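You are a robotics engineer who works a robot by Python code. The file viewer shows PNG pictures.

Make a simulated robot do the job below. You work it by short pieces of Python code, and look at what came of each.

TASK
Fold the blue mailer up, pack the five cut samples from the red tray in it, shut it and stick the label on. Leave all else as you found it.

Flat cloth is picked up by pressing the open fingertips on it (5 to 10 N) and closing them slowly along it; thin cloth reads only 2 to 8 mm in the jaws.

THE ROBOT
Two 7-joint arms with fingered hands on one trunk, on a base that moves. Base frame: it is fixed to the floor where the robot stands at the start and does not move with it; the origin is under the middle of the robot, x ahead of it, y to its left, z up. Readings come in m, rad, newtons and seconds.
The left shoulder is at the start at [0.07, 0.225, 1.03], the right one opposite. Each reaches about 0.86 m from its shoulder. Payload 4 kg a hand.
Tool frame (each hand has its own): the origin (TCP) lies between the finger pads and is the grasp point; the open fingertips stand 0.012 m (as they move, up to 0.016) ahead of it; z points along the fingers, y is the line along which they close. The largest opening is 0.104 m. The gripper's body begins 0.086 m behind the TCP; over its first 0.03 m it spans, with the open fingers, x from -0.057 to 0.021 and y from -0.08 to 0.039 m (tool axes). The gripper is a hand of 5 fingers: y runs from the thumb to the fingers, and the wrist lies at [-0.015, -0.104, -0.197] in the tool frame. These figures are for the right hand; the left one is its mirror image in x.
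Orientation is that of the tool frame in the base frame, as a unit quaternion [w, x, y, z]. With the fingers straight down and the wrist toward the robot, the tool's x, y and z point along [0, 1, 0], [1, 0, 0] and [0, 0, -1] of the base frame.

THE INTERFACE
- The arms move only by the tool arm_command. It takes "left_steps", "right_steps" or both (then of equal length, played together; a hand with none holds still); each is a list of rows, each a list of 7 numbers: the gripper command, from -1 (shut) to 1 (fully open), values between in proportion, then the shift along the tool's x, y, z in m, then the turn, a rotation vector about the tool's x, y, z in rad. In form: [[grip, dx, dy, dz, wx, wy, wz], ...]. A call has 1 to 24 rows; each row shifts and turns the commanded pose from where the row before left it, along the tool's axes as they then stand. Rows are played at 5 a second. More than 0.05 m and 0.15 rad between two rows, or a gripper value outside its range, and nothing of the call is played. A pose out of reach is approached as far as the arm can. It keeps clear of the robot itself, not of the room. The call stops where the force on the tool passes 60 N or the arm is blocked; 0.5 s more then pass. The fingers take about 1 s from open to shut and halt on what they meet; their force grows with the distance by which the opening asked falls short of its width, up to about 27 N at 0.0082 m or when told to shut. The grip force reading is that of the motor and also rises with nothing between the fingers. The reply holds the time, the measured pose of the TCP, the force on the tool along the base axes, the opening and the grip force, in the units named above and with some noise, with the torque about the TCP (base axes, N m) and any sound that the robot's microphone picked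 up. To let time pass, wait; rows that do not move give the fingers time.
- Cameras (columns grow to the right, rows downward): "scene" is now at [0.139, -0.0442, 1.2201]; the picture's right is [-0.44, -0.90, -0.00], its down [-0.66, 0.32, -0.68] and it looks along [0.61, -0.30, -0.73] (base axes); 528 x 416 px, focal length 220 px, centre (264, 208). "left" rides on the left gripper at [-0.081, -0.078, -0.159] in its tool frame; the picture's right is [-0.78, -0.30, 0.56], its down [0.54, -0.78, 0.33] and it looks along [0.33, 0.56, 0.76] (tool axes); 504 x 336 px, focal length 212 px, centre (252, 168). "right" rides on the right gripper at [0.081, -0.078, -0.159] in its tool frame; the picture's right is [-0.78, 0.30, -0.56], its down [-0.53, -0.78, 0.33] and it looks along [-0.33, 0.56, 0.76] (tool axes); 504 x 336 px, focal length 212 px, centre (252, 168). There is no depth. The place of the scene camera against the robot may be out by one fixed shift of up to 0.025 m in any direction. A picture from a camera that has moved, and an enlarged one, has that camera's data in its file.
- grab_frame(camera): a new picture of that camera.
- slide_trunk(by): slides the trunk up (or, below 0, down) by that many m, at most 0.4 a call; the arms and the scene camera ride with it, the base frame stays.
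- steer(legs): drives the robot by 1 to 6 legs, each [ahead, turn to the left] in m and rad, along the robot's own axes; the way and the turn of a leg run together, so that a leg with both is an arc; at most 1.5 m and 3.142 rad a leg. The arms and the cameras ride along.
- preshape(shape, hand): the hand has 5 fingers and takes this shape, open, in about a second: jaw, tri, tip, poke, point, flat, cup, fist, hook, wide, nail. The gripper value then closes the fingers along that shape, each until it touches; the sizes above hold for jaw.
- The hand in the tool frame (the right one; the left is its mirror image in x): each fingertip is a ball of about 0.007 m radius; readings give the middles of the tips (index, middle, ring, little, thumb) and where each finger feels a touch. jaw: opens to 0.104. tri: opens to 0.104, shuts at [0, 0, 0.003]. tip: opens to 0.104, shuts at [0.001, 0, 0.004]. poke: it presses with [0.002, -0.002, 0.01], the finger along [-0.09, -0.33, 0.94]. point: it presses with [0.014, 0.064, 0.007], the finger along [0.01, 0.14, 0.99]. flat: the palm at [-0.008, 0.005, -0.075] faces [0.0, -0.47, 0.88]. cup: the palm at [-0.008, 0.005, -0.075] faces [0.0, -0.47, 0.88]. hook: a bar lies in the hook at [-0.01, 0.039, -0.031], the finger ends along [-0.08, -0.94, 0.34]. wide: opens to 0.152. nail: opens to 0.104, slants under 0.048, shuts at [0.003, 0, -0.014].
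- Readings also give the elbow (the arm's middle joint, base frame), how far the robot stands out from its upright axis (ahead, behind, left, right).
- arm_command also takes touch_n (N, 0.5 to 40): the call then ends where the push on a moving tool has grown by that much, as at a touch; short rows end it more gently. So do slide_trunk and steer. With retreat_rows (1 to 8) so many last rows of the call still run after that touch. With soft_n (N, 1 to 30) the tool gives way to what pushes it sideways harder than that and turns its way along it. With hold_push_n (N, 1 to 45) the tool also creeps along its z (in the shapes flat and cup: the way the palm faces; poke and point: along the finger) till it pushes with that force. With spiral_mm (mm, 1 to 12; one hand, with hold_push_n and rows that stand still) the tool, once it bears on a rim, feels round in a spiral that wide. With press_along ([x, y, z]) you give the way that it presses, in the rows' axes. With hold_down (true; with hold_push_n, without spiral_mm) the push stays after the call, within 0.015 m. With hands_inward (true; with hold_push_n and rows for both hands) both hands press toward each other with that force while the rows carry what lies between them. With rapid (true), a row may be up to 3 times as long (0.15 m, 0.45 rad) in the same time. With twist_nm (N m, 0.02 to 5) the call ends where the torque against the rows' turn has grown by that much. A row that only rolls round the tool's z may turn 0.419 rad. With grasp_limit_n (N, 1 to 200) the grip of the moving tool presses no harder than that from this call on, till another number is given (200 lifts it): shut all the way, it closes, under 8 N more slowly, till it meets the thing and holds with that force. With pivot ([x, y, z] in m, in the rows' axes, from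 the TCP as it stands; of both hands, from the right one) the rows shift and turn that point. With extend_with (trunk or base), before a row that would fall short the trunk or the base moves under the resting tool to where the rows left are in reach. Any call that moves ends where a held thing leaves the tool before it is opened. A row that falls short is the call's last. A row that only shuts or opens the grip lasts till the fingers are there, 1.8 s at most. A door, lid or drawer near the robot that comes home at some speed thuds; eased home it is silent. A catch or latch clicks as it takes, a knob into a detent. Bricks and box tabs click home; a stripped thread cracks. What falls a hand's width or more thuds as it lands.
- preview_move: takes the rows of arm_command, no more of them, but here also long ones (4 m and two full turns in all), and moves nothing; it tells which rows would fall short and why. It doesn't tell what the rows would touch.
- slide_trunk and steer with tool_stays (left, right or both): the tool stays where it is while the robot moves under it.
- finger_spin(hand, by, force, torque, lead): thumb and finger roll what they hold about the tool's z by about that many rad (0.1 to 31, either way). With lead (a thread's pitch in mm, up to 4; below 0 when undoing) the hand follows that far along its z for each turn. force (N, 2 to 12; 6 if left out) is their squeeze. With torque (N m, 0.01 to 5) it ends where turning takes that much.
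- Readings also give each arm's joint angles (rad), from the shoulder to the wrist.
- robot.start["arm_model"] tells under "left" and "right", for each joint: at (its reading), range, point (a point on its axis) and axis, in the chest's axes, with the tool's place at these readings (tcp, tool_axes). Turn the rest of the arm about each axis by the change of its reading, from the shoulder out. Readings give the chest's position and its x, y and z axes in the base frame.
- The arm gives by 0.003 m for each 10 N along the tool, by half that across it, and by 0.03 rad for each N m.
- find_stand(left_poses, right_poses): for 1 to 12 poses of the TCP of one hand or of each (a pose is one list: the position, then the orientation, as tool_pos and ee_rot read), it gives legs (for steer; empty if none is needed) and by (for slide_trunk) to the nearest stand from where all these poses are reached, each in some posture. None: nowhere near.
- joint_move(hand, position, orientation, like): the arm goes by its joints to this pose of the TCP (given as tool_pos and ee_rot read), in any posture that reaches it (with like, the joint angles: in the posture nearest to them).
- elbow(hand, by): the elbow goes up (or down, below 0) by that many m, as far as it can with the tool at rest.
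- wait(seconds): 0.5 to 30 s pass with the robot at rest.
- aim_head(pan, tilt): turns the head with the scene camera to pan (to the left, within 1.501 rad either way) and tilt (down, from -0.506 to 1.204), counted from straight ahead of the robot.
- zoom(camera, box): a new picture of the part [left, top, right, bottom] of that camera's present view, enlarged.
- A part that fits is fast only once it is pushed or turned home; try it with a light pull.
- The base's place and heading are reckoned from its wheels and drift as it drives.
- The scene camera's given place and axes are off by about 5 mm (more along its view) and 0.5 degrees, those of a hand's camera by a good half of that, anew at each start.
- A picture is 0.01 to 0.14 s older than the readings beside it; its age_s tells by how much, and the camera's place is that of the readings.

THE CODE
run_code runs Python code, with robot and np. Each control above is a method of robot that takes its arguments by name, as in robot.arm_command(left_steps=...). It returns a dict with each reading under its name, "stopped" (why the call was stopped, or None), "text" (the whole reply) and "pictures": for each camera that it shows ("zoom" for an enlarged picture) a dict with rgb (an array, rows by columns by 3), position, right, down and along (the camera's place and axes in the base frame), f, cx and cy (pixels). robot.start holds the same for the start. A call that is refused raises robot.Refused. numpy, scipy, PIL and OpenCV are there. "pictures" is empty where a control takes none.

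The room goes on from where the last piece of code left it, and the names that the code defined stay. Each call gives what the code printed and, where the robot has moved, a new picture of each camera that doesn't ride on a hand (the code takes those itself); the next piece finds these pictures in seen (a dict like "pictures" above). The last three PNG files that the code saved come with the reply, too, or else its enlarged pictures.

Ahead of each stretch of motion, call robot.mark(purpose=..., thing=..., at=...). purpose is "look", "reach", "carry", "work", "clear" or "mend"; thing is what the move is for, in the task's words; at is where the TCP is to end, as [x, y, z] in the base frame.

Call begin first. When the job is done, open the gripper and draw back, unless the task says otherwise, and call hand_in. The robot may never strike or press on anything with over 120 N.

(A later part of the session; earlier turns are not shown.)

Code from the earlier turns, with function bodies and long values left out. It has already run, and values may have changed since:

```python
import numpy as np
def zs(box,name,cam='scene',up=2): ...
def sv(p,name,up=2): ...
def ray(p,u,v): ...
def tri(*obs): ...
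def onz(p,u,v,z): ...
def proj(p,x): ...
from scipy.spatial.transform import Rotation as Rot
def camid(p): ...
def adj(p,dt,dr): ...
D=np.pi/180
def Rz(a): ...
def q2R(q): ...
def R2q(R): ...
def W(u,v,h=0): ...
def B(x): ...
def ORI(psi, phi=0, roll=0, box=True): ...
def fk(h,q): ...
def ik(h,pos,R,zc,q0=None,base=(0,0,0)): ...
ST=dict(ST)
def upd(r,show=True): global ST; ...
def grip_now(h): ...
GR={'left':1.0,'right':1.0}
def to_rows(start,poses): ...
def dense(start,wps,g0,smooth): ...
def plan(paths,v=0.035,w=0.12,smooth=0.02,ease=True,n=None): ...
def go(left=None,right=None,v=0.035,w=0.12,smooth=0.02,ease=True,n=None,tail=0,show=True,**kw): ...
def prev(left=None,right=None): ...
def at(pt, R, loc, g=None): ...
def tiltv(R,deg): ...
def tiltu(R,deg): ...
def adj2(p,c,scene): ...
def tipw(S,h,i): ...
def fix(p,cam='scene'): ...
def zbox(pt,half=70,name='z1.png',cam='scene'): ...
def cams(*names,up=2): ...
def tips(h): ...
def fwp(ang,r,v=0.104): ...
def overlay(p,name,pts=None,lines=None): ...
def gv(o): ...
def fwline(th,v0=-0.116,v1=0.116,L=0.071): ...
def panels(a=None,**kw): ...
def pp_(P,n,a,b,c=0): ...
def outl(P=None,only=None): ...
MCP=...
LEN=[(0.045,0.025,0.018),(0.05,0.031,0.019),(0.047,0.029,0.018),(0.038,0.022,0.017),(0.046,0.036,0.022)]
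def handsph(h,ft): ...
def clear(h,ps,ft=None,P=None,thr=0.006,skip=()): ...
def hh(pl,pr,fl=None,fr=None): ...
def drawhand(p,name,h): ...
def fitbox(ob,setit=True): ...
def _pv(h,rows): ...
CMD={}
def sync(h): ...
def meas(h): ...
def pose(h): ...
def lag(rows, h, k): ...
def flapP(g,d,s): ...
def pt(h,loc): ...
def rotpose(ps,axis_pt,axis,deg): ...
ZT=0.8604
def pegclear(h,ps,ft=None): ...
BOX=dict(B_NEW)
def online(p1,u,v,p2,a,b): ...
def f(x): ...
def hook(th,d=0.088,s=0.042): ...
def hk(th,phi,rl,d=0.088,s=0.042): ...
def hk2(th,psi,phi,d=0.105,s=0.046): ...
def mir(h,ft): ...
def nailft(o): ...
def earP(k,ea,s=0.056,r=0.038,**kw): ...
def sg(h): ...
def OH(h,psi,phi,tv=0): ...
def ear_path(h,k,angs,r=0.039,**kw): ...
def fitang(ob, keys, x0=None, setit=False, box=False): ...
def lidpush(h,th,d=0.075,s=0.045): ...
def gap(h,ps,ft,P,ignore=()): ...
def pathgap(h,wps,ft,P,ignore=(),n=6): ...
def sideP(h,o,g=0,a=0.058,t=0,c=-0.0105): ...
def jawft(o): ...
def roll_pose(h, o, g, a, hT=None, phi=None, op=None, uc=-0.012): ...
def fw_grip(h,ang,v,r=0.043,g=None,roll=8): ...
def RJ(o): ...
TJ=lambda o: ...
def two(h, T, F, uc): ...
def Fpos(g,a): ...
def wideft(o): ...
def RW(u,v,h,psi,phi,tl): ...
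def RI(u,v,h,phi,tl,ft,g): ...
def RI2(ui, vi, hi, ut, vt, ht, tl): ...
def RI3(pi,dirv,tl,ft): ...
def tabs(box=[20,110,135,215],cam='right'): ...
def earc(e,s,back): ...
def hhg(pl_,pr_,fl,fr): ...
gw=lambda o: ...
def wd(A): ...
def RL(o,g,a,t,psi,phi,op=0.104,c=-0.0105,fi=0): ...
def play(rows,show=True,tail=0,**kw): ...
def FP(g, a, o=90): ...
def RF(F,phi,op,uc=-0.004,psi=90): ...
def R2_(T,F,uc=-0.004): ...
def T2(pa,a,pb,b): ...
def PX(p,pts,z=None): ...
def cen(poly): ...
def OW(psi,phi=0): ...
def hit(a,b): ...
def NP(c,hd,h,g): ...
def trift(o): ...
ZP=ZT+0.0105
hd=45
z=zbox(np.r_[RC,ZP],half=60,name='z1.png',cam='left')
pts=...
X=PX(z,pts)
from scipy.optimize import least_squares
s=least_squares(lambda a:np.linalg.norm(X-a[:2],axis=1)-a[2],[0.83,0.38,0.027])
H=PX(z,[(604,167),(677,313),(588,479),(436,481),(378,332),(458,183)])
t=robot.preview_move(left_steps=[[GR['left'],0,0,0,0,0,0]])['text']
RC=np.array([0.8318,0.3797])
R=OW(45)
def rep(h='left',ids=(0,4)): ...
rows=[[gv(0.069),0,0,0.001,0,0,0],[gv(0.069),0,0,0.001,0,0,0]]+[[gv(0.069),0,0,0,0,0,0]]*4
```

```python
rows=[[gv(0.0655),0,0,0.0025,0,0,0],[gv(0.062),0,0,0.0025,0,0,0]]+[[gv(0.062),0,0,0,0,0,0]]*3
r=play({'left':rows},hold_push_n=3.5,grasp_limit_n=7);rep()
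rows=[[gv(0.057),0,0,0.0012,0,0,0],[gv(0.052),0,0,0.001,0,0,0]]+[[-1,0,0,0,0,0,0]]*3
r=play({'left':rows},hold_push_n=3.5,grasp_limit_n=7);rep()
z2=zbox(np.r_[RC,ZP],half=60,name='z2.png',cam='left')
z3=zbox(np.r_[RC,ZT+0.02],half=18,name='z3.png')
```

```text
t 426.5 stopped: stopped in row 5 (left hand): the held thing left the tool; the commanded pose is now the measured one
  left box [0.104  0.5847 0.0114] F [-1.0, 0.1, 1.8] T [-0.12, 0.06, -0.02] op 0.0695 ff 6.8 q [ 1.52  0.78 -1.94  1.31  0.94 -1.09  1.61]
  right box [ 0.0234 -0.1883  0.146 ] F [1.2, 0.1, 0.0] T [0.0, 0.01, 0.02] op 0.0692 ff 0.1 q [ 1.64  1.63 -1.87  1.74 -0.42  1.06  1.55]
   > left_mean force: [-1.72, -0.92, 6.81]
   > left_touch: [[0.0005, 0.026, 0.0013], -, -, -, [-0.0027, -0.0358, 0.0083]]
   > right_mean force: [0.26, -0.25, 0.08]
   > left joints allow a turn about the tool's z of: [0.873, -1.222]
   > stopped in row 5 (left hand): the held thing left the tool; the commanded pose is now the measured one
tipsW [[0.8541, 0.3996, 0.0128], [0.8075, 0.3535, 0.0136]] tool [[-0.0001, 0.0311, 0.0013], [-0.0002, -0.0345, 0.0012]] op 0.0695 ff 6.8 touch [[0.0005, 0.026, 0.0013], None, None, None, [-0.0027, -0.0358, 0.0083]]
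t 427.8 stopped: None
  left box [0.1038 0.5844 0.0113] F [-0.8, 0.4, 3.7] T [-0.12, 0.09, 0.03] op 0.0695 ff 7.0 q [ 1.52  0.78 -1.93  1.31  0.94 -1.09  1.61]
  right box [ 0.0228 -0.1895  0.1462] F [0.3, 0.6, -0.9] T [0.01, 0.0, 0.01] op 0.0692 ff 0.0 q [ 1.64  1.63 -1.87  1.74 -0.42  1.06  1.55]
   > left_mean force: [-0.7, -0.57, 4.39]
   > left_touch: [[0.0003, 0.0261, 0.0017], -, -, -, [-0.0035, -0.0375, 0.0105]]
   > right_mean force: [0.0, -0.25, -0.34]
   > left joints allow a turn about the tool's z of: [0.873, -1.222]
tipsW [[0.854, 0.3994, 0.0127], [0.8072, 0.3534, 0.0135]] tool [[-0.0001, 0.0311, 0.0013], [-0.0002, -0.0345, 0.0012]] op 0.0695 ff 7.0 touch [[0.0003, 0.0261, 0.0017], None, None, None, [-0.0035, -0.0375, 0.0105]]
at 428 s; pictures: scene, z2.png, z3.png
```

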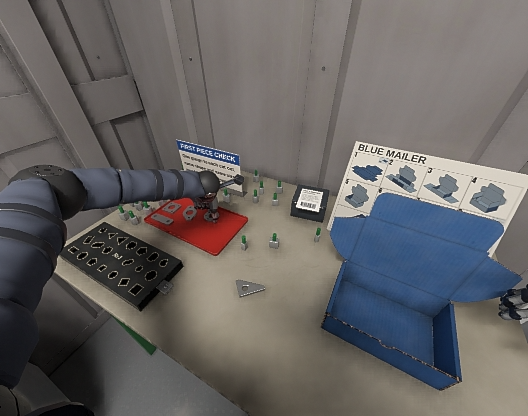

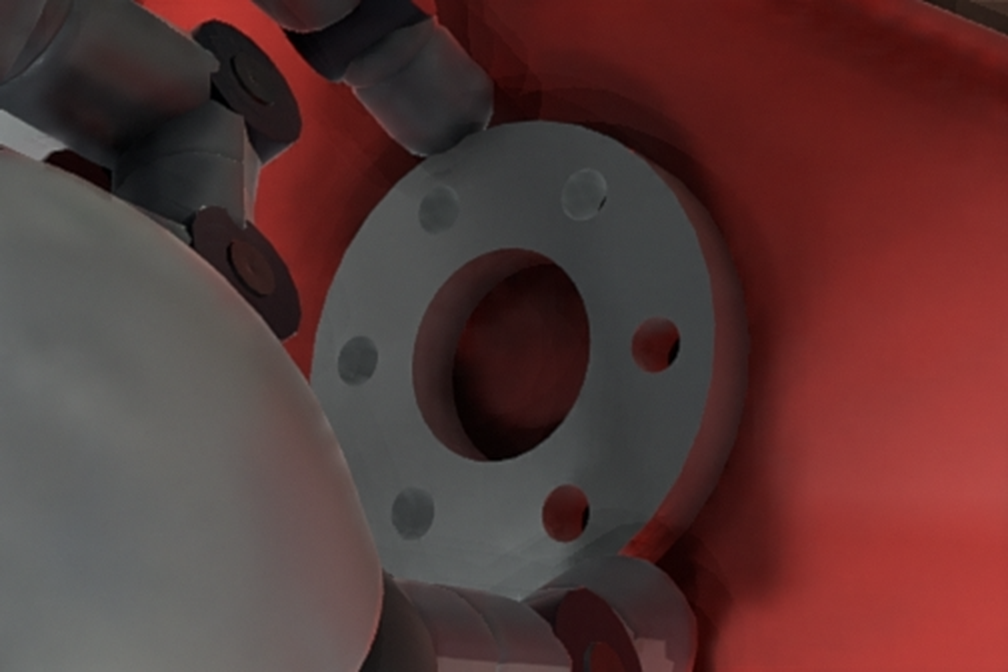

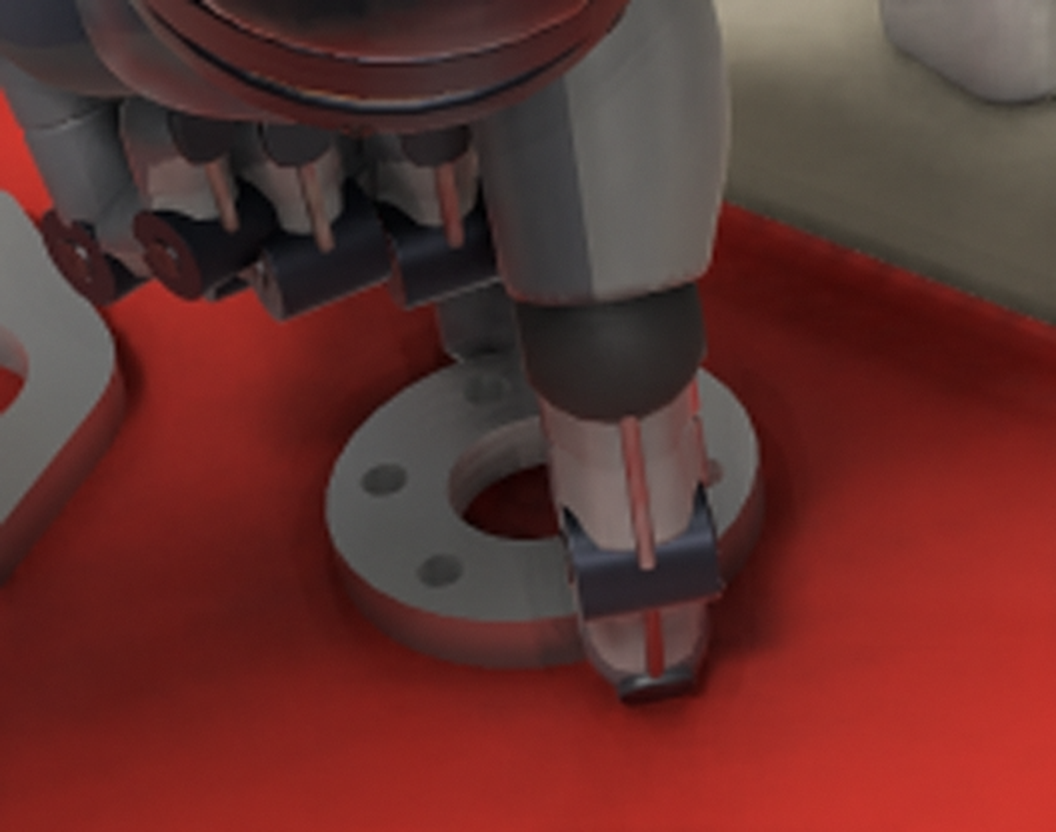

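```python
robot.mark(purpose='carry',thing='ring sample',at=W(-0.006,0.03,0.012).tolist())
def toolpts(p,pts,zt,h='left'):
    # picture picks (2x) -> tool frame, on the plane tool z = zt
    P_,R_=meas(h);out=[]
    for u,v in pts:
        o,d=ray(p,u/2,v/2);o=R_.T@(o-P_);d=R_.T@d;out.append(o+d*(zt-o[2])/d[2])
    return np.array(out)
zA=z2
r=play({'left':[[-1,0,0,0,0,0,0]]*2},hold_push_n=3.5,grasp_limit_n=11);rep()
zA=zs([198,152,318,232],'z1.png','left')
r=play({'left':[[-1,0,0,-0.005,0,0,0],[-1,0,0,-0.007,0,0,0]]});rep()
zB=zs([198,152,318,232],'z2.png','left')
z3=zbox(np.r_[RC,ZT+0.02],half=18,name='z3.png')
```

```text
t 428.4 stopped: None
  left box [0.1037 0.5845 0.0111] F [-1.0, -0.7, 3.1] T [-0.16, 0.08, 0.0] op 0.0696 ff 11.3 q [ 1.52  0.78 -1.93  1.31  0.94 -1.09  1.61]
  right box [ 0.0228 -0.1894  0.1463] F [0.0, 0.8, 0.2] T [0.0, 0.0, 0.0] op 0.0692 ff 0.0 q [ 1.64  1.63 -1.87  1.74 -0.42  1.06  1.55]
   > left_mean force: [-1.1, -0.42, 3.69]
   > left_touch: [[-0.0001, 0.026, 0.0023], -, -, -, [-0.0019, -0.0332, 0.0057]]
   > right_mean force: [0.14, 0.04, -0.3]
   > left joints allow a turn about the tool's z of: [0.873, -1.222]
tipsW [[0.8548, 0.3989, 0.0132], [0.8076, 0.3544, 0.0122]] tool [[-0.0012, 0.0314, 0.0006], [0.0001, -0.0335, 0.0022]] op 0.0696 ff 11.3 touch [[-0.0001, 0.026, 0.0023], None, None, None, [-0.0019, -0.0332, 0.0057]]
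t 429.2 stopped: None
  left box [0.1041 0.5847 0.0197] F [-1.1, -0.3, -0.6] T [0.02, 0.0, 0.02] op 0.0697 ff 11.3 q [ 1.54  0.79 -1.92  1.33  0.94 -1.12  1.6 ]
  right box [ 0.023  -0.188   0.1453] F [-0.6, 0.3, -0.2] T [-0.01, -0.01, -0.01] op 0.0692 ff 0.1 q [ 1.64  1.63 -1.87  1.74 -0.42  1.06  1.55]
   > left_touch: [[-0.0002, 0.0259, 0.0021], -, -, -, [-0.0003, -0.0269, 0.0029]]
   > left joints allow a turn about the tool's z of: [0.873, -1.222]
tipsW [[0.8552, 0.3991, 0.0219], [0.809, 0.3547, 0.0214]] tool [[-0.0012, 0.0314, 0.0006], [-0.0004, -0.0327, 0.0015]] op 0.0697 ff 11.3 touch [[-0.0002, 0.0259, 0.0021], None, None, None, [-0.0003, -0.0269, 0.0029]]
at 429 s; pictures: scene, z1.png, z2.png, z3.png
```

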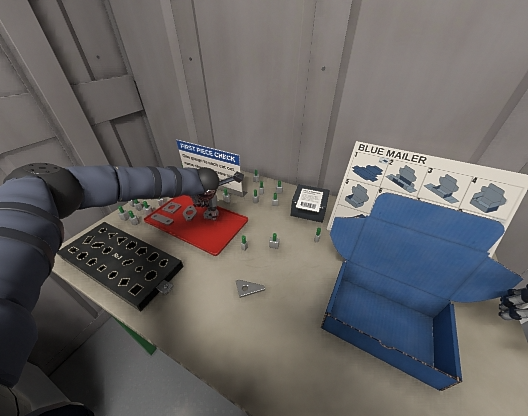

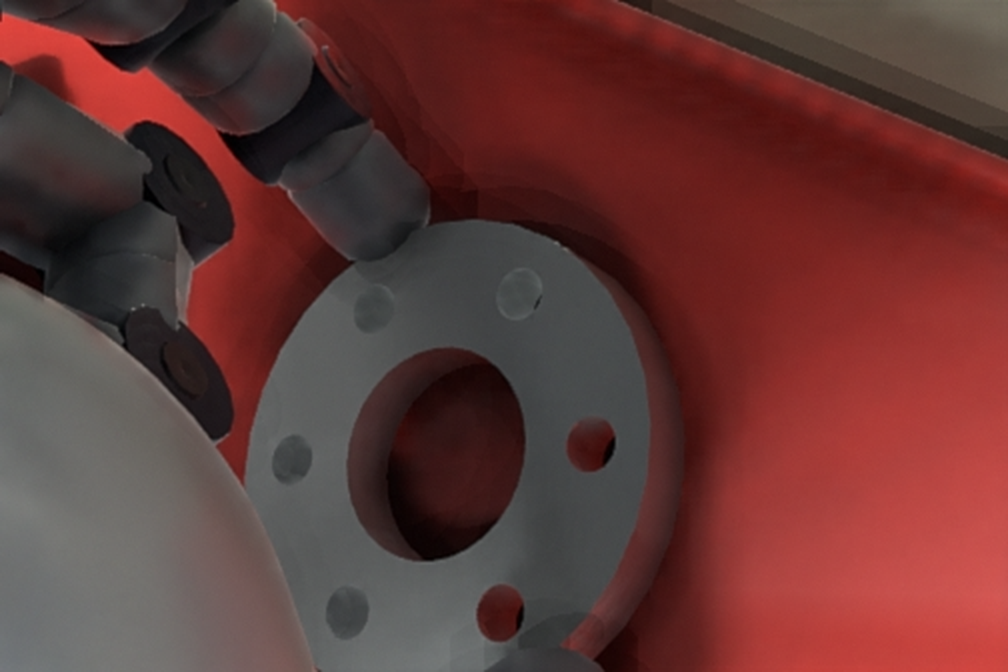

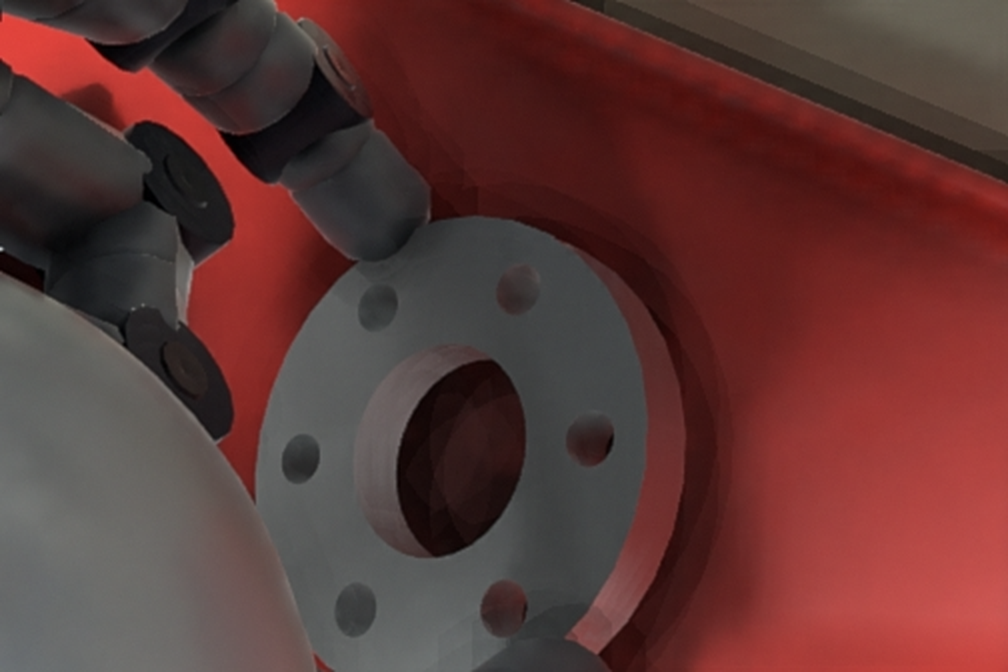

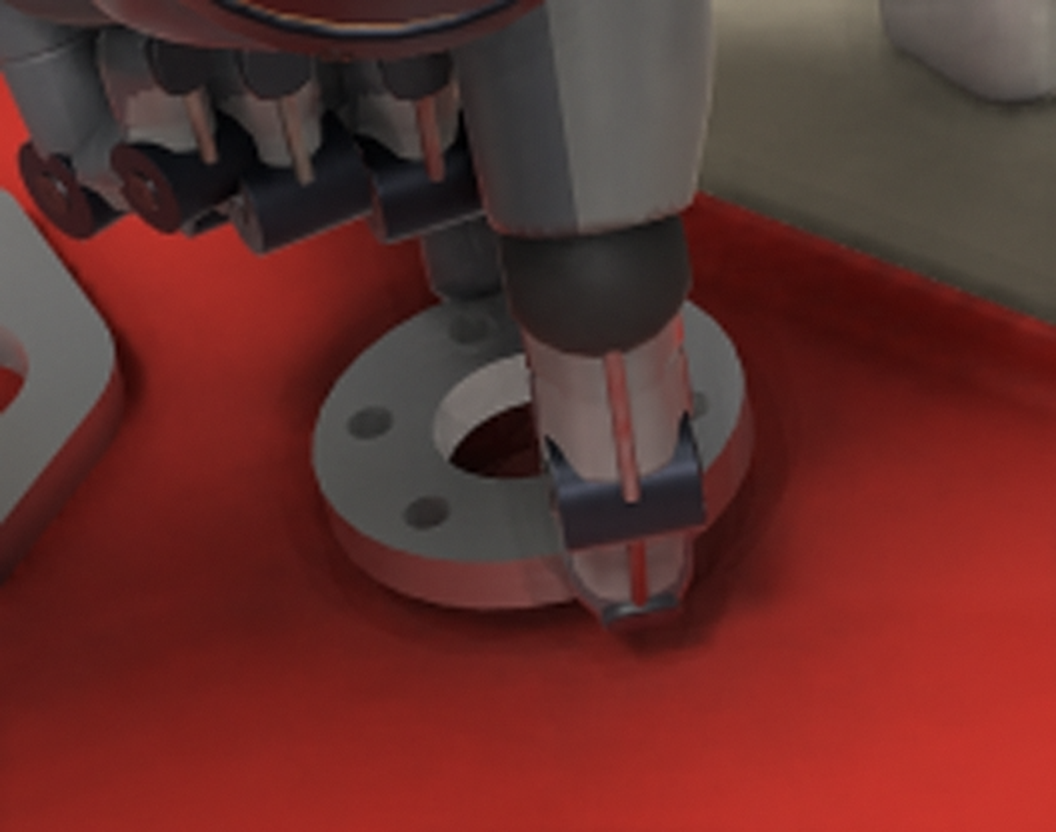

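```python
zC=zs([198,152,318,232],'z1.png','left')
d=np.abs(zC['rgb'].astype(int)-zB['rgb'].astype(int)).mean(2);print(d.mean(),d.max())
ft=ST['left_fingertips']
def carrypath(hd0,slot,hdb=-35,start=None):
    a=BOX['a']/D
    hs=np.linspace(hd0,hdb+a,5)
    return [(np.r_[0.715,0.32,ZT+0.04],OW(hs[1])),(np.r_[0.645,0.215,ZT+0.055],OW(hs[2])),(W(-0.012,0.165,0.098),OW(hs[3]*0.3+hs[4]*0.7)),(W(-0.008,slot+0.02,0.103),OW(hs[4])),(W(-0.006,slot,0.07),OW(hs[4])),(W(-0.006,slot,0.03),OW(hs[4]))]
wp=carrypath(45,-0.045)
pp,qq,gg=dense(pose('left'),wp,-1,0.03)
P=panels();P2={k:x for k,x in P.items() if k!='base'}
for i in range(0,len(pp),len(pp)//25):
    ps=(pp[i],Rot.from_quat(qq[i]).as_matrix());print(B(pp[i]).round(3),pegclear('left',ps,ft),gap('left',ps,ft,P2))
rows=plan({'left':wp},v=0.042,w=0.13,smooth=0.03);print(len(rows['left']))
print(robot.preview_move(left_steps=rows['left'])['text'][:200])
```

```text
6.653185232426304 17.666666666666668
[0.104 0.585 0.021] 119 (15, 'table/thumb')
[0.081 0.566 0.024] 98 (19, 'table/thumb')
[0.057 0.548 0.028] 83 (23, 'table/thumb')
[0.034 0.529 0.032] 75 (26, 'table/thumb')
[0.012 0.51  0.036] 75 (30, 'table/thumb')
[-0.005  0.486  0.039] 73 (34, 'table/thumb')
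[-0.016  0.459  0.043] 45 (37, 'table/thumb')
[-0.027  0.431  0.046] 22 (41, 'table/thumb')
[-0.037  0.403  0.05 ] 17 (44, 'table/thumb')
[-0.042  0.375  0.055] 30 (49, 'table/thumb')
[-0.039  0.346  0.06 ] 52 (55, 'table/thumb')
[-0.035  0.317  0.066] 69 (61, 'table/thumb')
[-0.03   0.288  0.073] 78 (67, 'table/thumb')
[-0.026  0.259  0.079] 97 (73, 'table/thumb')
[-0.022  0.23   0.085] 112 (68, 'dL/idx')
[-0.017  0.2    0.091] 129 (54, 'dL/idx')
[-0.014  0.171  0.096] 151 (34, 'oL/idx')
[-0.012  0.141  0.099] 170 (14, 'sL/idx')
[-0.011  0.112  0.099] 179 (15, 'sL/thumb')
[-0.01   0.081  0.1  ] 192 (16, 'sL/thumb')
[-0.01   0.051  0.101] 209 (39, 'iL/thumb')
[-0.009  0.022  0.102] 228 (43, 'lid/palm')
[-0.008 -0.008  0.101] 249 (42, 'lid/palm')
[-0.007 -0.031  0.089] 262 (39, 'front/thumb')
[-0.006 -0.042  0.064] 264 (27, 'front/thumb')
[-0.006 -0.045  0.035] 260 (22, 'iR/idx')
19
every row is in reach
left fingertips at the last pose, as now bent (base frame): [[0.614, -0.238, 0.893], [0.598, -0.208, 0.952], [0.609, -0.194, 0.959], [0.617, -0.185, 0.965], [0.57, -0.191, 0.892]
at 429 s; pictures: scene, z1.png
```

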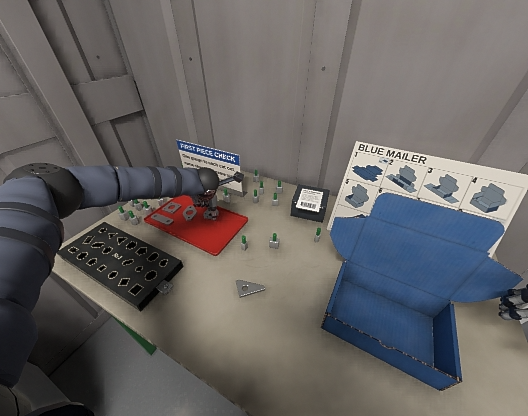

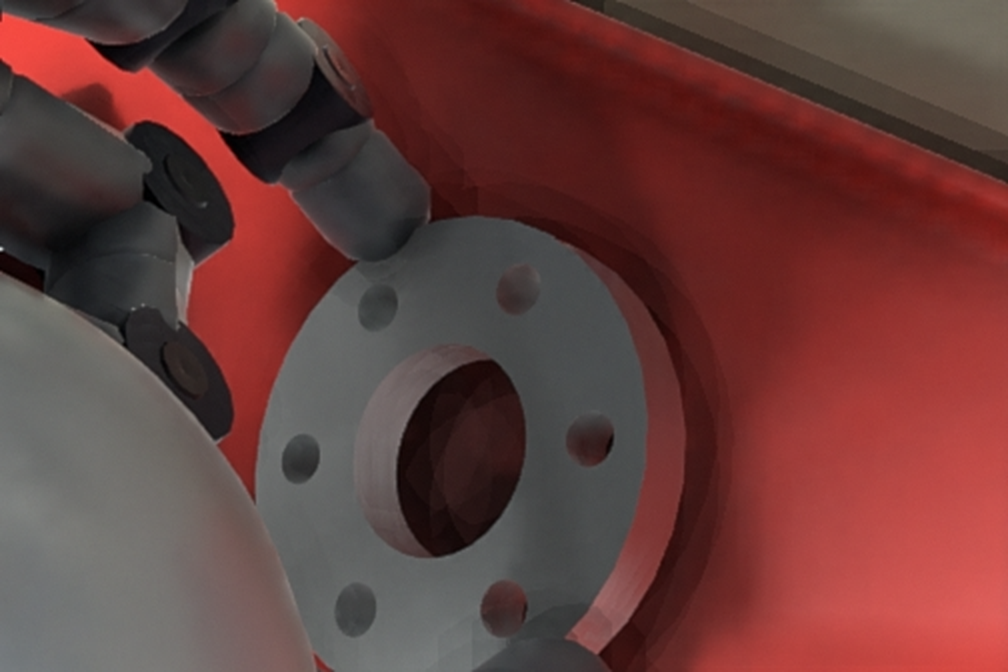

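```python
r=go(left=[(np.r_[0.725,0.325,ZT+0.038],OW(20))],v=0.035,w=0.13);rep()
zD=zs([198,152,318,232],'z1.png','left')
```

```text
t 430.5 stopped: stopped in row 5 (left hand): the held thing left the tool; the commanded pose is now the measured one
  left box [0.0502 0.5414 0.0314] F [0.4, 0.8, -0.7] T [0.0, 0.03, -0.03] op 0.058 ff 0.1 q [ 1.57  0.98 -1.94  1.7   0.82 -1.1   1.56]
  right box [ 0.0246 -0.1881  0.1453] F [0.8, -0.3, -0.2] T [0.0, 0.02, 0.01] op 0.0692 ff 0.0 q [ 1.64  1.63 -1.87  1.74 -0.42  1.06  1.54]
   > left joints allow a turn about the tool's z of: [0.698, -2.269]
   > stopped in row 5 (left hand): the held thing left the tool; the commanded pose is now the measured one
tipsW [[0.8012, 0.3642, 0.0426], [0.738, 0.3278, 0.0386]] tool [[-0.0005, 0.0355, -0.0082], [-0.0002, -0.0375, -0.0042]] op 0.058 ff 0.1 touch [[-0.0002, 0.0259, 0.0021], None, None, None, [-0.0003, -0.0269, 0.0029]]
at 431 s; pictures: scene, z1.png
```

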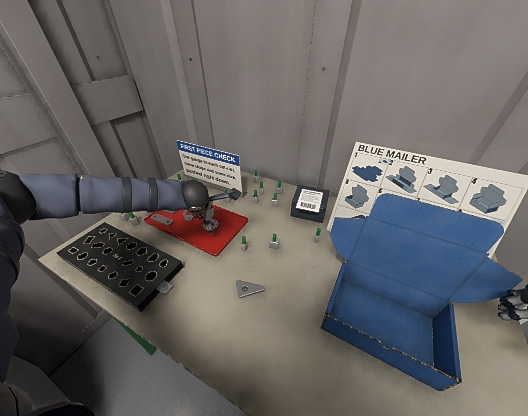

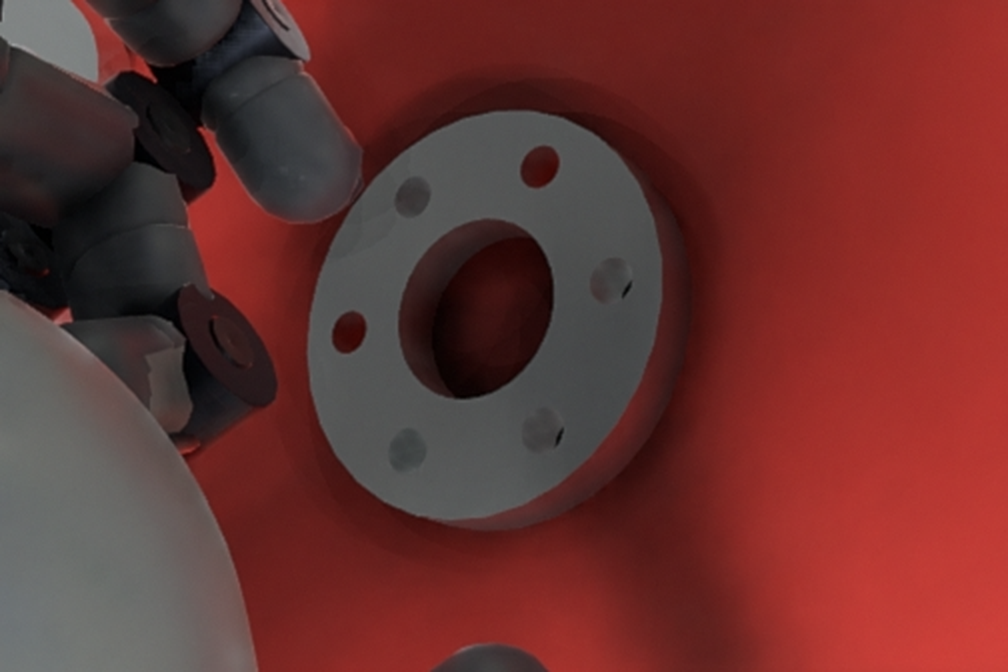

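```python
zE=zs([170,120,350,240],'z1.png','left')
zF=zs([190,200,310,280],'z2.png','left')
z3=zbox(np.r_[0.78,0.35,ZT+0.03],half=24,name='z3.png')
print(robot.preview_move(left_steps=[[GR['left'],0,0,0,0,0,0]])['text'])
H=PX(zD,[(540,166),(612,280),(543,429),(407,449),(349,332),(412,196)]);print(H.mean(0))
print(MCP,LEN)
```

```text
every row is in reach
left fingertips at the last pose, as now bent (base frame): [[0.777, 0.347, 0.908], [0.762, 0.352, 0.943], [0.751, 0.365, 0.95], [0.744, 0.374, 0.957], [0.759, 0.337, 0.909]]
[0.79414248 0.36966495]
[[ 0.01   0.028 -0.08 ]
 [-0.009  0.034 -0.086]
 [-0.027  0.03  -0.088]
 [-0.044  0.022 -0.088]
 [ 0.002 -0.025 -0.095]] [(0.045, 0.025, 0.018), (0.05, 0.031, 0.019), (0.047, 0.029, 0.018), (0.038, 0.022, 0.017), (0.046, 0.036, 0.022)]
at 432 s; pictures: scene, z1.png, z2.png, z3.png
```

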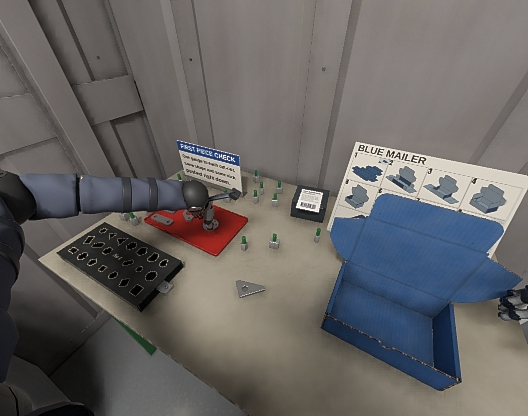

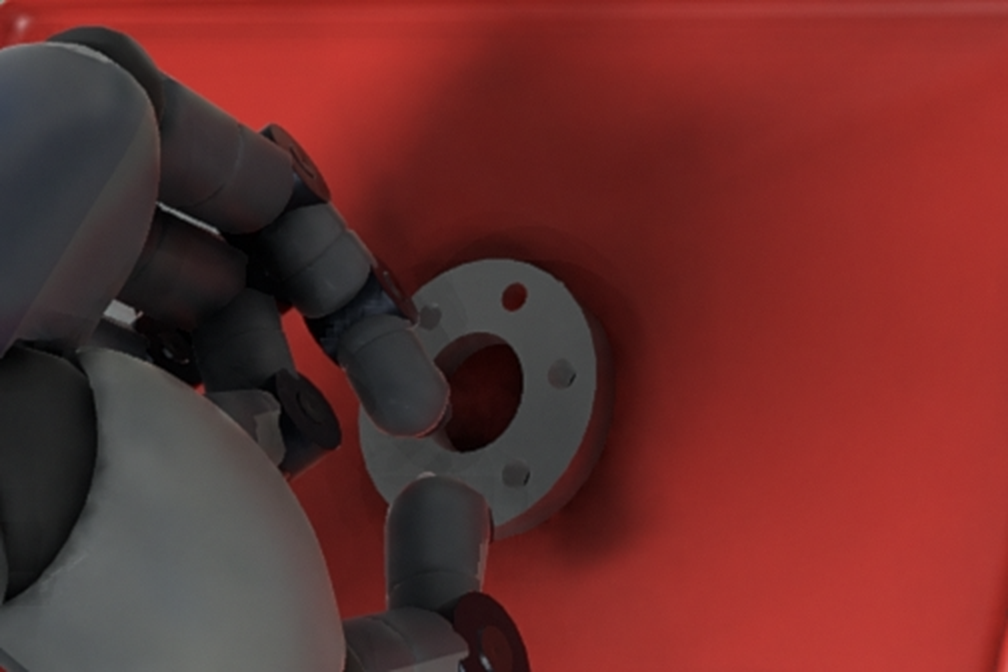

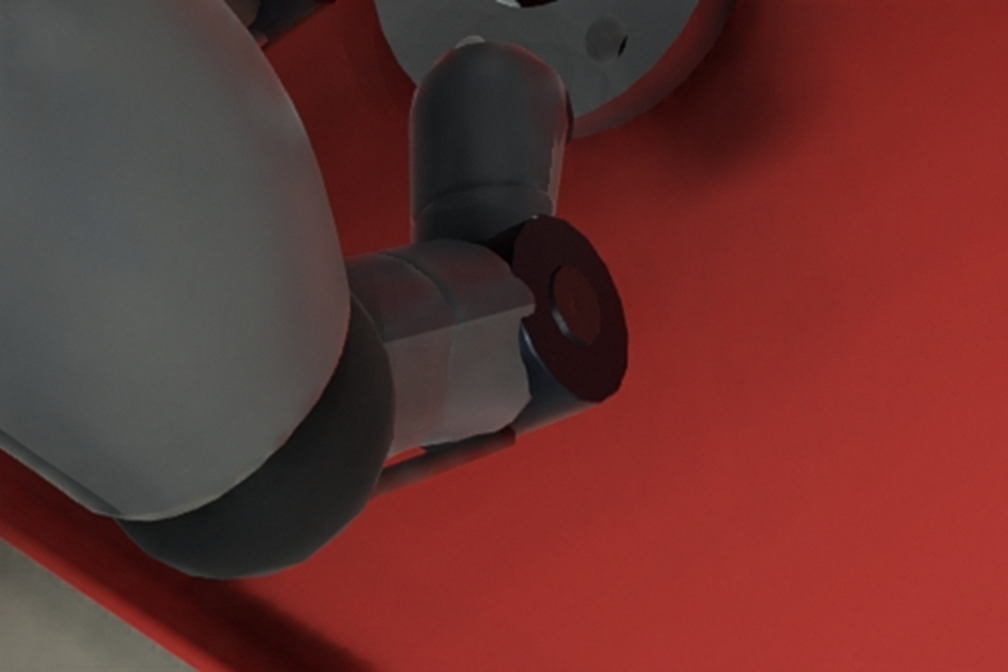

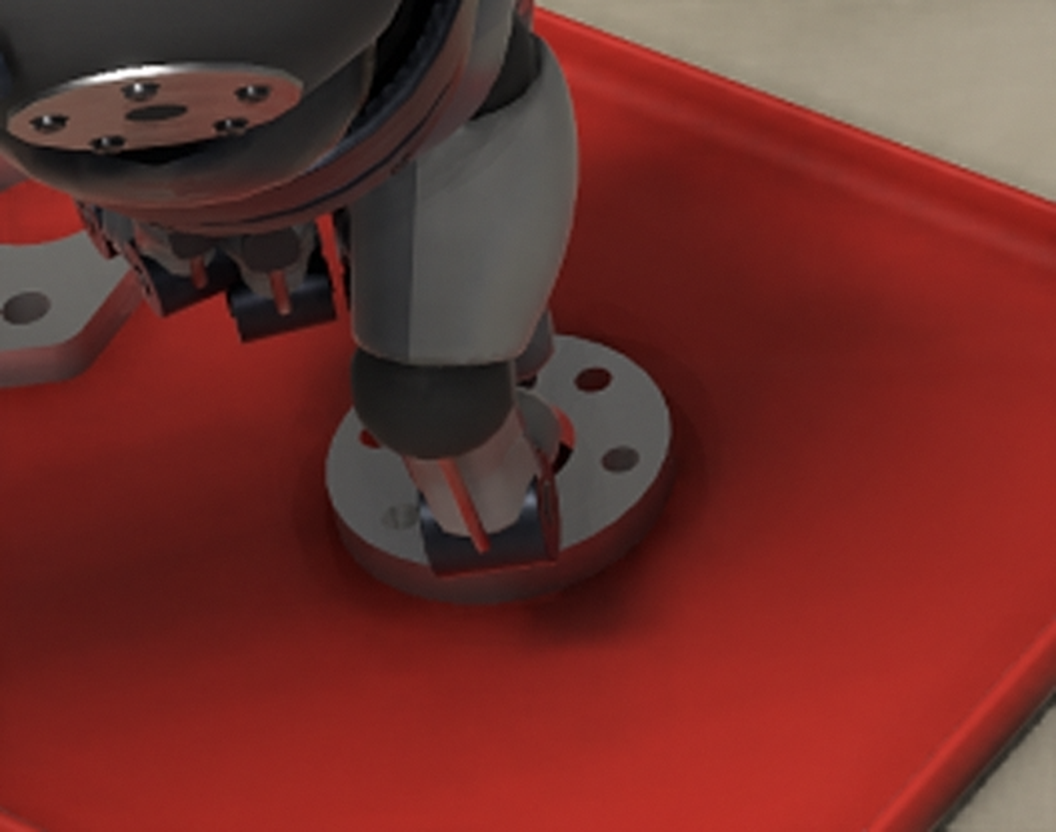

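```python
RC=np.array([0.7941,0.3697])
robot.mark(purpose='mend',thing='ring sample',at=[0.7941,0.3697,ZT+0.005])
R=OW(0)
r=go(left=[at(np.r_[RC,ZT+0.027],R,[0,-0.0007,-0.008],gv(0.0578))],v=0.015,tail=3);rep()
zE=zs([180,140,360,260],'z1.png','left')
zF=zs([210,200,330,280],'z2.png','left')
z3=zbox(np.r_[RC,ZT+0.025],half=20,name='z3.png')
```

```text
t 434.4 stopped: None
  left box [0.0684 0.5716 0.0128] F [-0.4, -0.8, 0.7] T [0.01, 0.02, -0.02] op 0.0573 ff 0.1 q [ 1.56  1.02 -1.99  1.5   1.08 -0.61  0.82]
  right box [ 0.0241 -0.1875  0.1464] F [-0.4, -0.5, -1.4] T [0.0, 0.01, 0.0] op 0.0692 ff 0.1 q [ 1.64  1.63 -1.88  1.74 -0.41  1.06  1.54]
   > left_mean force: [0.16, 0.25, 0.07]
   > right_mean force: [-0.25, 0.04, -0.31]
   > left joints allow a turn about the tool's z of: [0.175, -2.443]
tipsW [[0.8307, 0.372, 0.0233], [0.7575, 0.3724, 0.0226]] tool [[-0.0005, 0.0363, -0.0073], [0.0, -0.0369, -0.007]] op 0.0573 ff 0.1 touch [[-0.0002, 0.0259, 0.0021], None, None, None, [-0.0003, -0.0269, 0.0029]]
at 434 s; pictures: scene, z1.png, z2.png, z3.png
```

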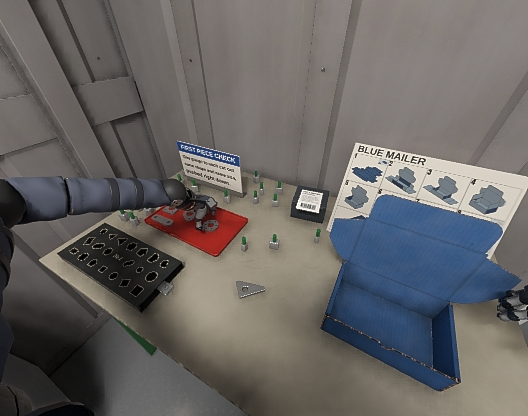

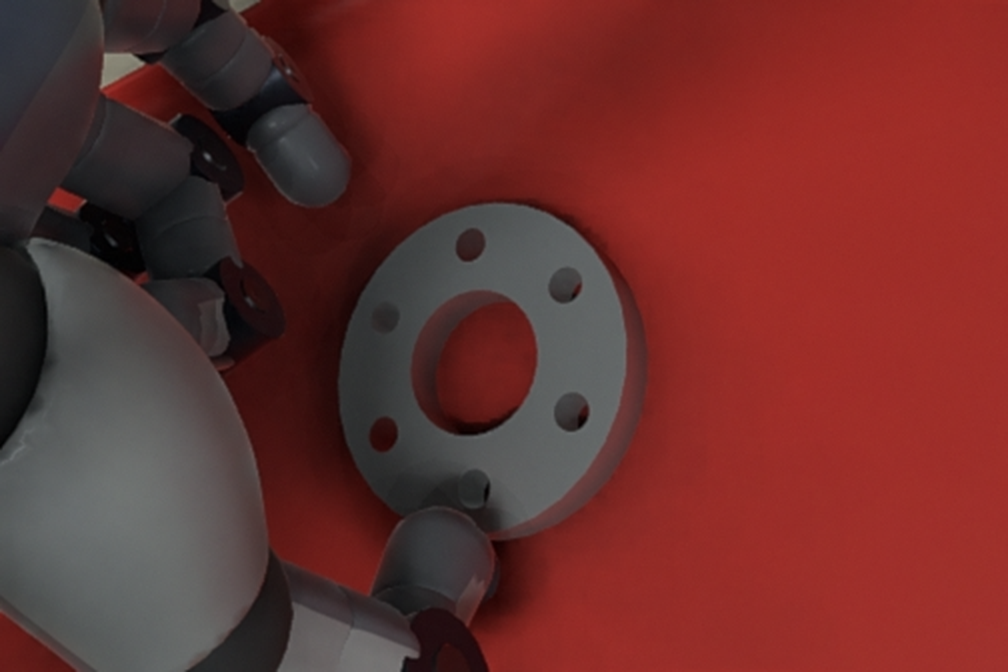

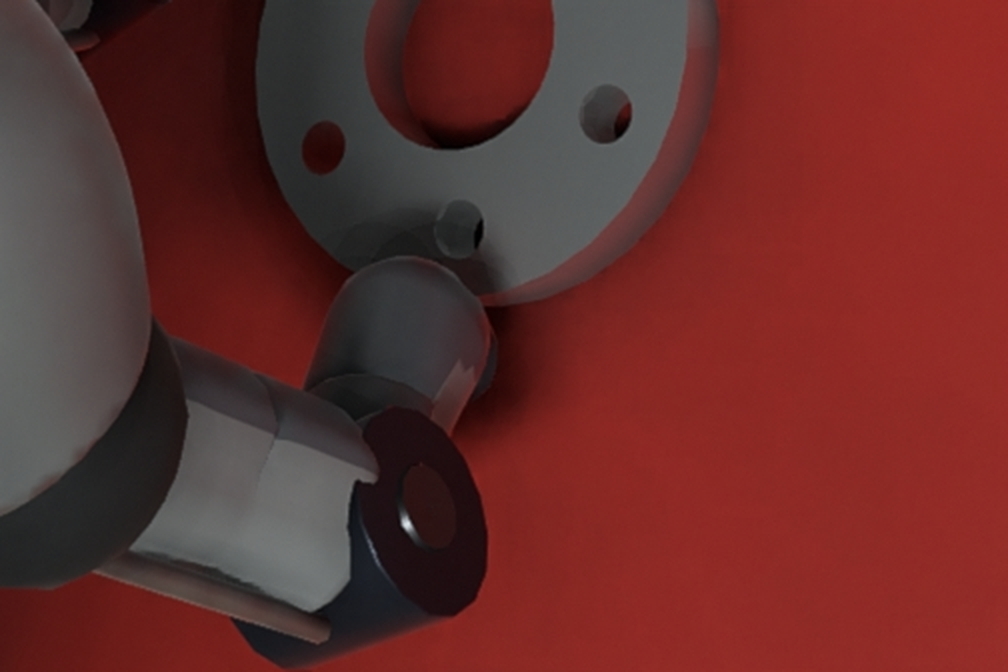

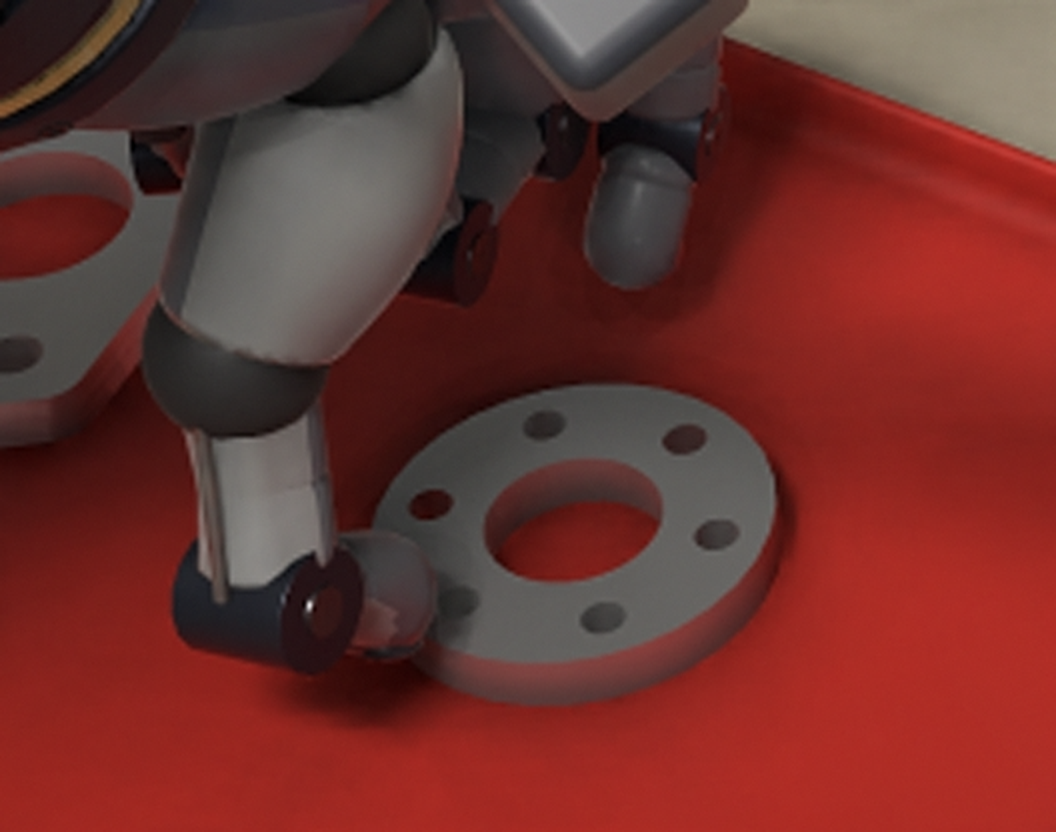

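```python
def onplane(p,u,v,xt,h='left'):
    P_,R_=meas(h);o,d=ray(p,u/2,v/2);o=R_.T@(o-P_);d=R_.T@d;return o+d*(xt-o[0])/d[0]
for xt in(-0.008,-0.010,-0.012):
    print(xt,onplane(zF,428,507,xt).round(4),onplane(zE,287,68,xt).round(4))
print('tips',onplane(zF,412,330,0).round(4),onplane(zE,310,168,0).round(4))
P_,R_=meas('left')
for a,b in(((zF,428/2,507/2),(z3,318/2,607/2)),((zE,287/2,68/2),(z3,713/2,125/2)),((zF,412/2,330/2),(z3,380/2,590/2)),((zE,310/2,168/2),(z3,633/2,243/2))):
    x,e=tri(a,b);print((R_.T@(x-P_)).round(4),e)
H=PX(zE,[(470,244),(565,284),(572,411),(474,489),(383,434),(385,318)]);print(H.mean(0), R_.T@(np.r_[H.mean(0),ZP]-P_))
```

```text
-0.008 [-0.008  -0.0491 -0.032 ] [-0.008   0.0497 -0.0244]
-0.01 [-0.01   -0.0498 -0.0355] [-0.01    0.0463 -0.0281]
-0.012 [-0.012  -0.0506 -0.039 ] [-0.012   0.0428 -0.0318]
tips [ 0.     -0.0298 -0.011 ] [ 0.      0.0387 -0.013 ]
[ 0.0015 -0.0459 -0.0174] [0.001 0.001]
[-0.0091  0.0464 -0.0269] [0.0009 0.0009]
[ 0.0068 -0.0265 -0.0003] [0.0009 0.0009]
[0.0136 0.0563 0.0099] [0.0011 0.0011]
[0.79552856 0.36509319] [-0.00741587  0.00109563  0.00529424]
at 434 s; pictures: none, as the robot has not moved
```

```python
r=play({'left':[[gv(0.054),-0.0035,0.0007,0.001,0,0,0],[gv(0.054),-0.0032,0.0006,0.001,0,0,0],[gv(0.054),0,0,0,0,0,0],[gv(0.054),0,0,0,0,0,0]]});rep()
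zE=zs([180,140,360,260],'z1.png','left')
z3=zbox(np.r_[RC,ZT+0.025],half=20,name='z3.png')
```

```text
t 435.7 stopped: None
  left box [0.0721 0.5649 0.0111] F [-1.5, 0.9, -1.0] T [0.01, 0.02, 0.01] op 0.0531 ff 0.0 q [ 1.55  1.01 -1.98  1.5   1.06 -0.61  0.85]
  right box [ 0.0241 -0.1875  0.1464] F [0.0, 0.9, -0.1] T [-0.02, -0.03, -0.03] op 0.0692 ff 0.1 q [ 1.64  1.63 -1.88  1.74 -0.41  1.06  1.54]
   > left_mean force: [-0.13, 0.06, 0.21]
   > right_mean force: [0.11, -0.06, 0.21]
   > left joints allow a turn about the tool's z of: [0.175, -2.443]
tipsW [[0.8303, 0.3658, 0.0241], [0.7626, 0.3653, 0.0239]] tool [[0.0006, 0.0337, -0.0099], [0.0002, -0.034, -0.0099]] op 0.0531 ff 0.0 touch [[-0.0002, 0.0259, 0.0021], None, None, None, [-0.0003, -0.0269, 0.0029]]
at 436 s; pictures: scene, z1.png, z3.png
```

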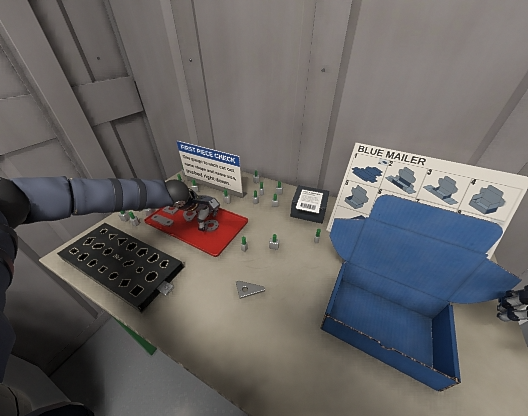

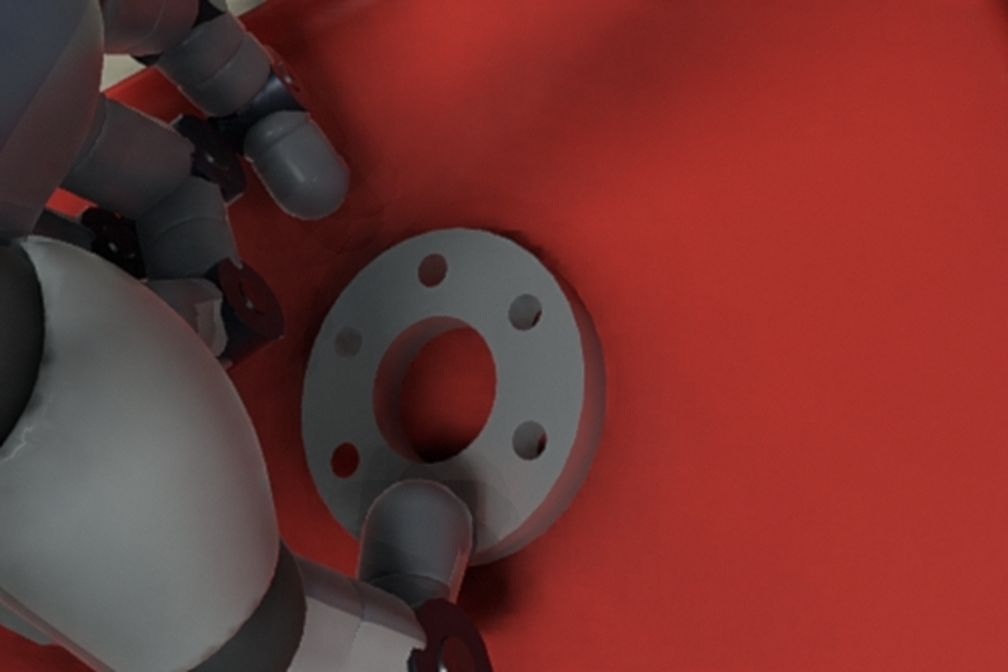

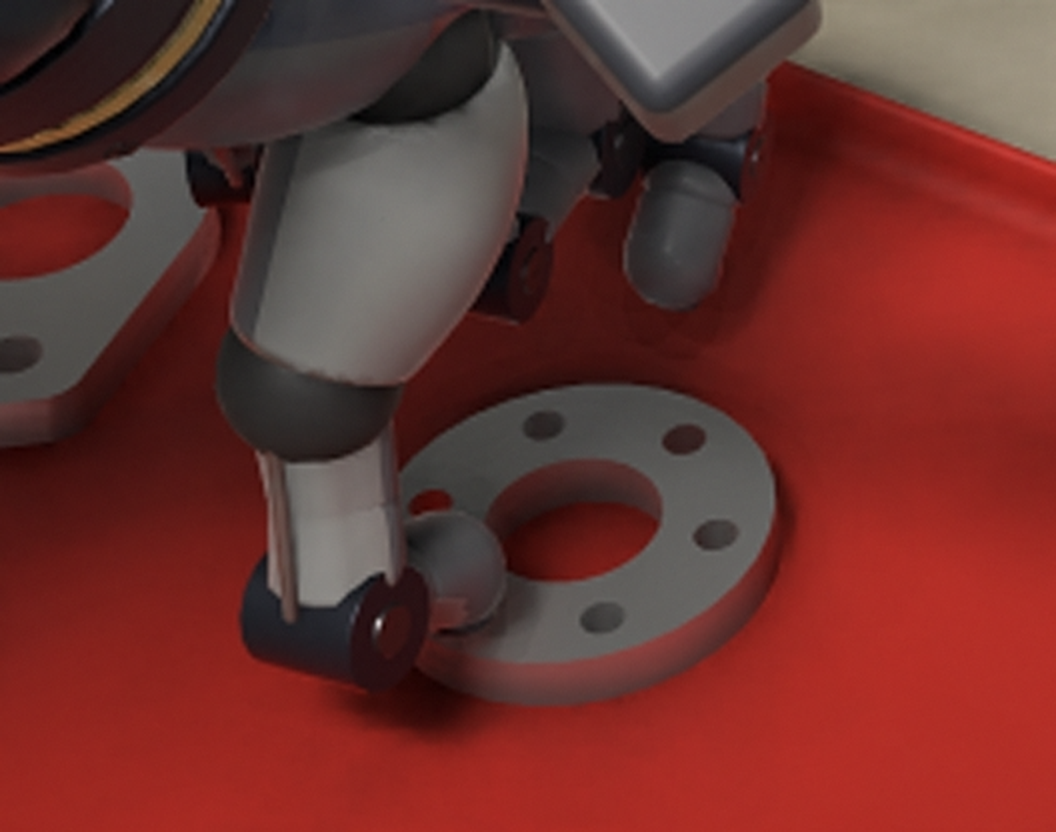

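```python
cA=PX(zA,[(520,294),(590,445),(499,613),(347,612),(292,459),(374,309)]).mean(0)
dA=cA-[0.8312,0.3767];print('bias along y_tool',dA@[0.7071,0.7071],'x_tool',dA@[-0.7071,0.7071])
H=PX(zE,[(432,270),(525,311),(530,440),(344,460),(347,342)]);c=(H[1]+H[3]+H[2]+H[4])/4;print(c,np.linalg.norm(H-c,axis=1))
print(meas('left')[0],pose('left')[0], (pose('left')[1][:,2]).round(3),meas('left')[1][:,2].round(3))
```

```text
bias along y_tool 0.0072986060989781495 x_tool 0.007150682275156861
[0.79552342 0.36472505] [0.02013124 0.02031161 0.0203615  0.02030979 0.02031352]
[0.7966 0.3652 0.8745] [0.7961 0.363  0.8774] [-0.  0. -1.] [ 0.004  0.001 -1.   ]
at 436 s; pictures: none, as the robot has not moved
```

```python
import copy
zA_=fix(copy.deepcopy(zA),'left');zE_=fix(copy.deepcopy(zE),'left')
cA=PX(zA_,[(520,294),(590,445),(499,613),(347,612),(292,459),(374,309)]).mean(0)
dA=cA-[0.8312,0.3767];print('bias along y_tool',dA@[0.7071,0.7071],'x_tool',dA@[-0.7071,0.7071])
H=PX(zE_,[(432,270),(525,311),(530,440),(344,460),(347,342)]);c=(H[1]+H[3]+H[2]+H[4])/4;print(c,np.linalg.norm(H-c,axis=1))
H=PX(z3,[(543,425),(684,438),(716,535),(602,618),(430,503)]);print((H[0]+H[3])/2,(H[2]+H[4])/2)
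print(sync('left'))
```

```text
bias along y_tool 0.0013846997615620798 x_tool 0.0027527524511839502
[0.78970109 0.36029891] [0.0198805  0.02004727 0.02006912 0.02004376 0.02001574]
[0.79240579 0.36588483] [0.7925624  0.36587509]
(array([-0.0005, -0.0003, -0.0003]), array([ 0.003, -0.   ,  0.001]), np.float64(1.0))
at 436 s; pictures: scene
```

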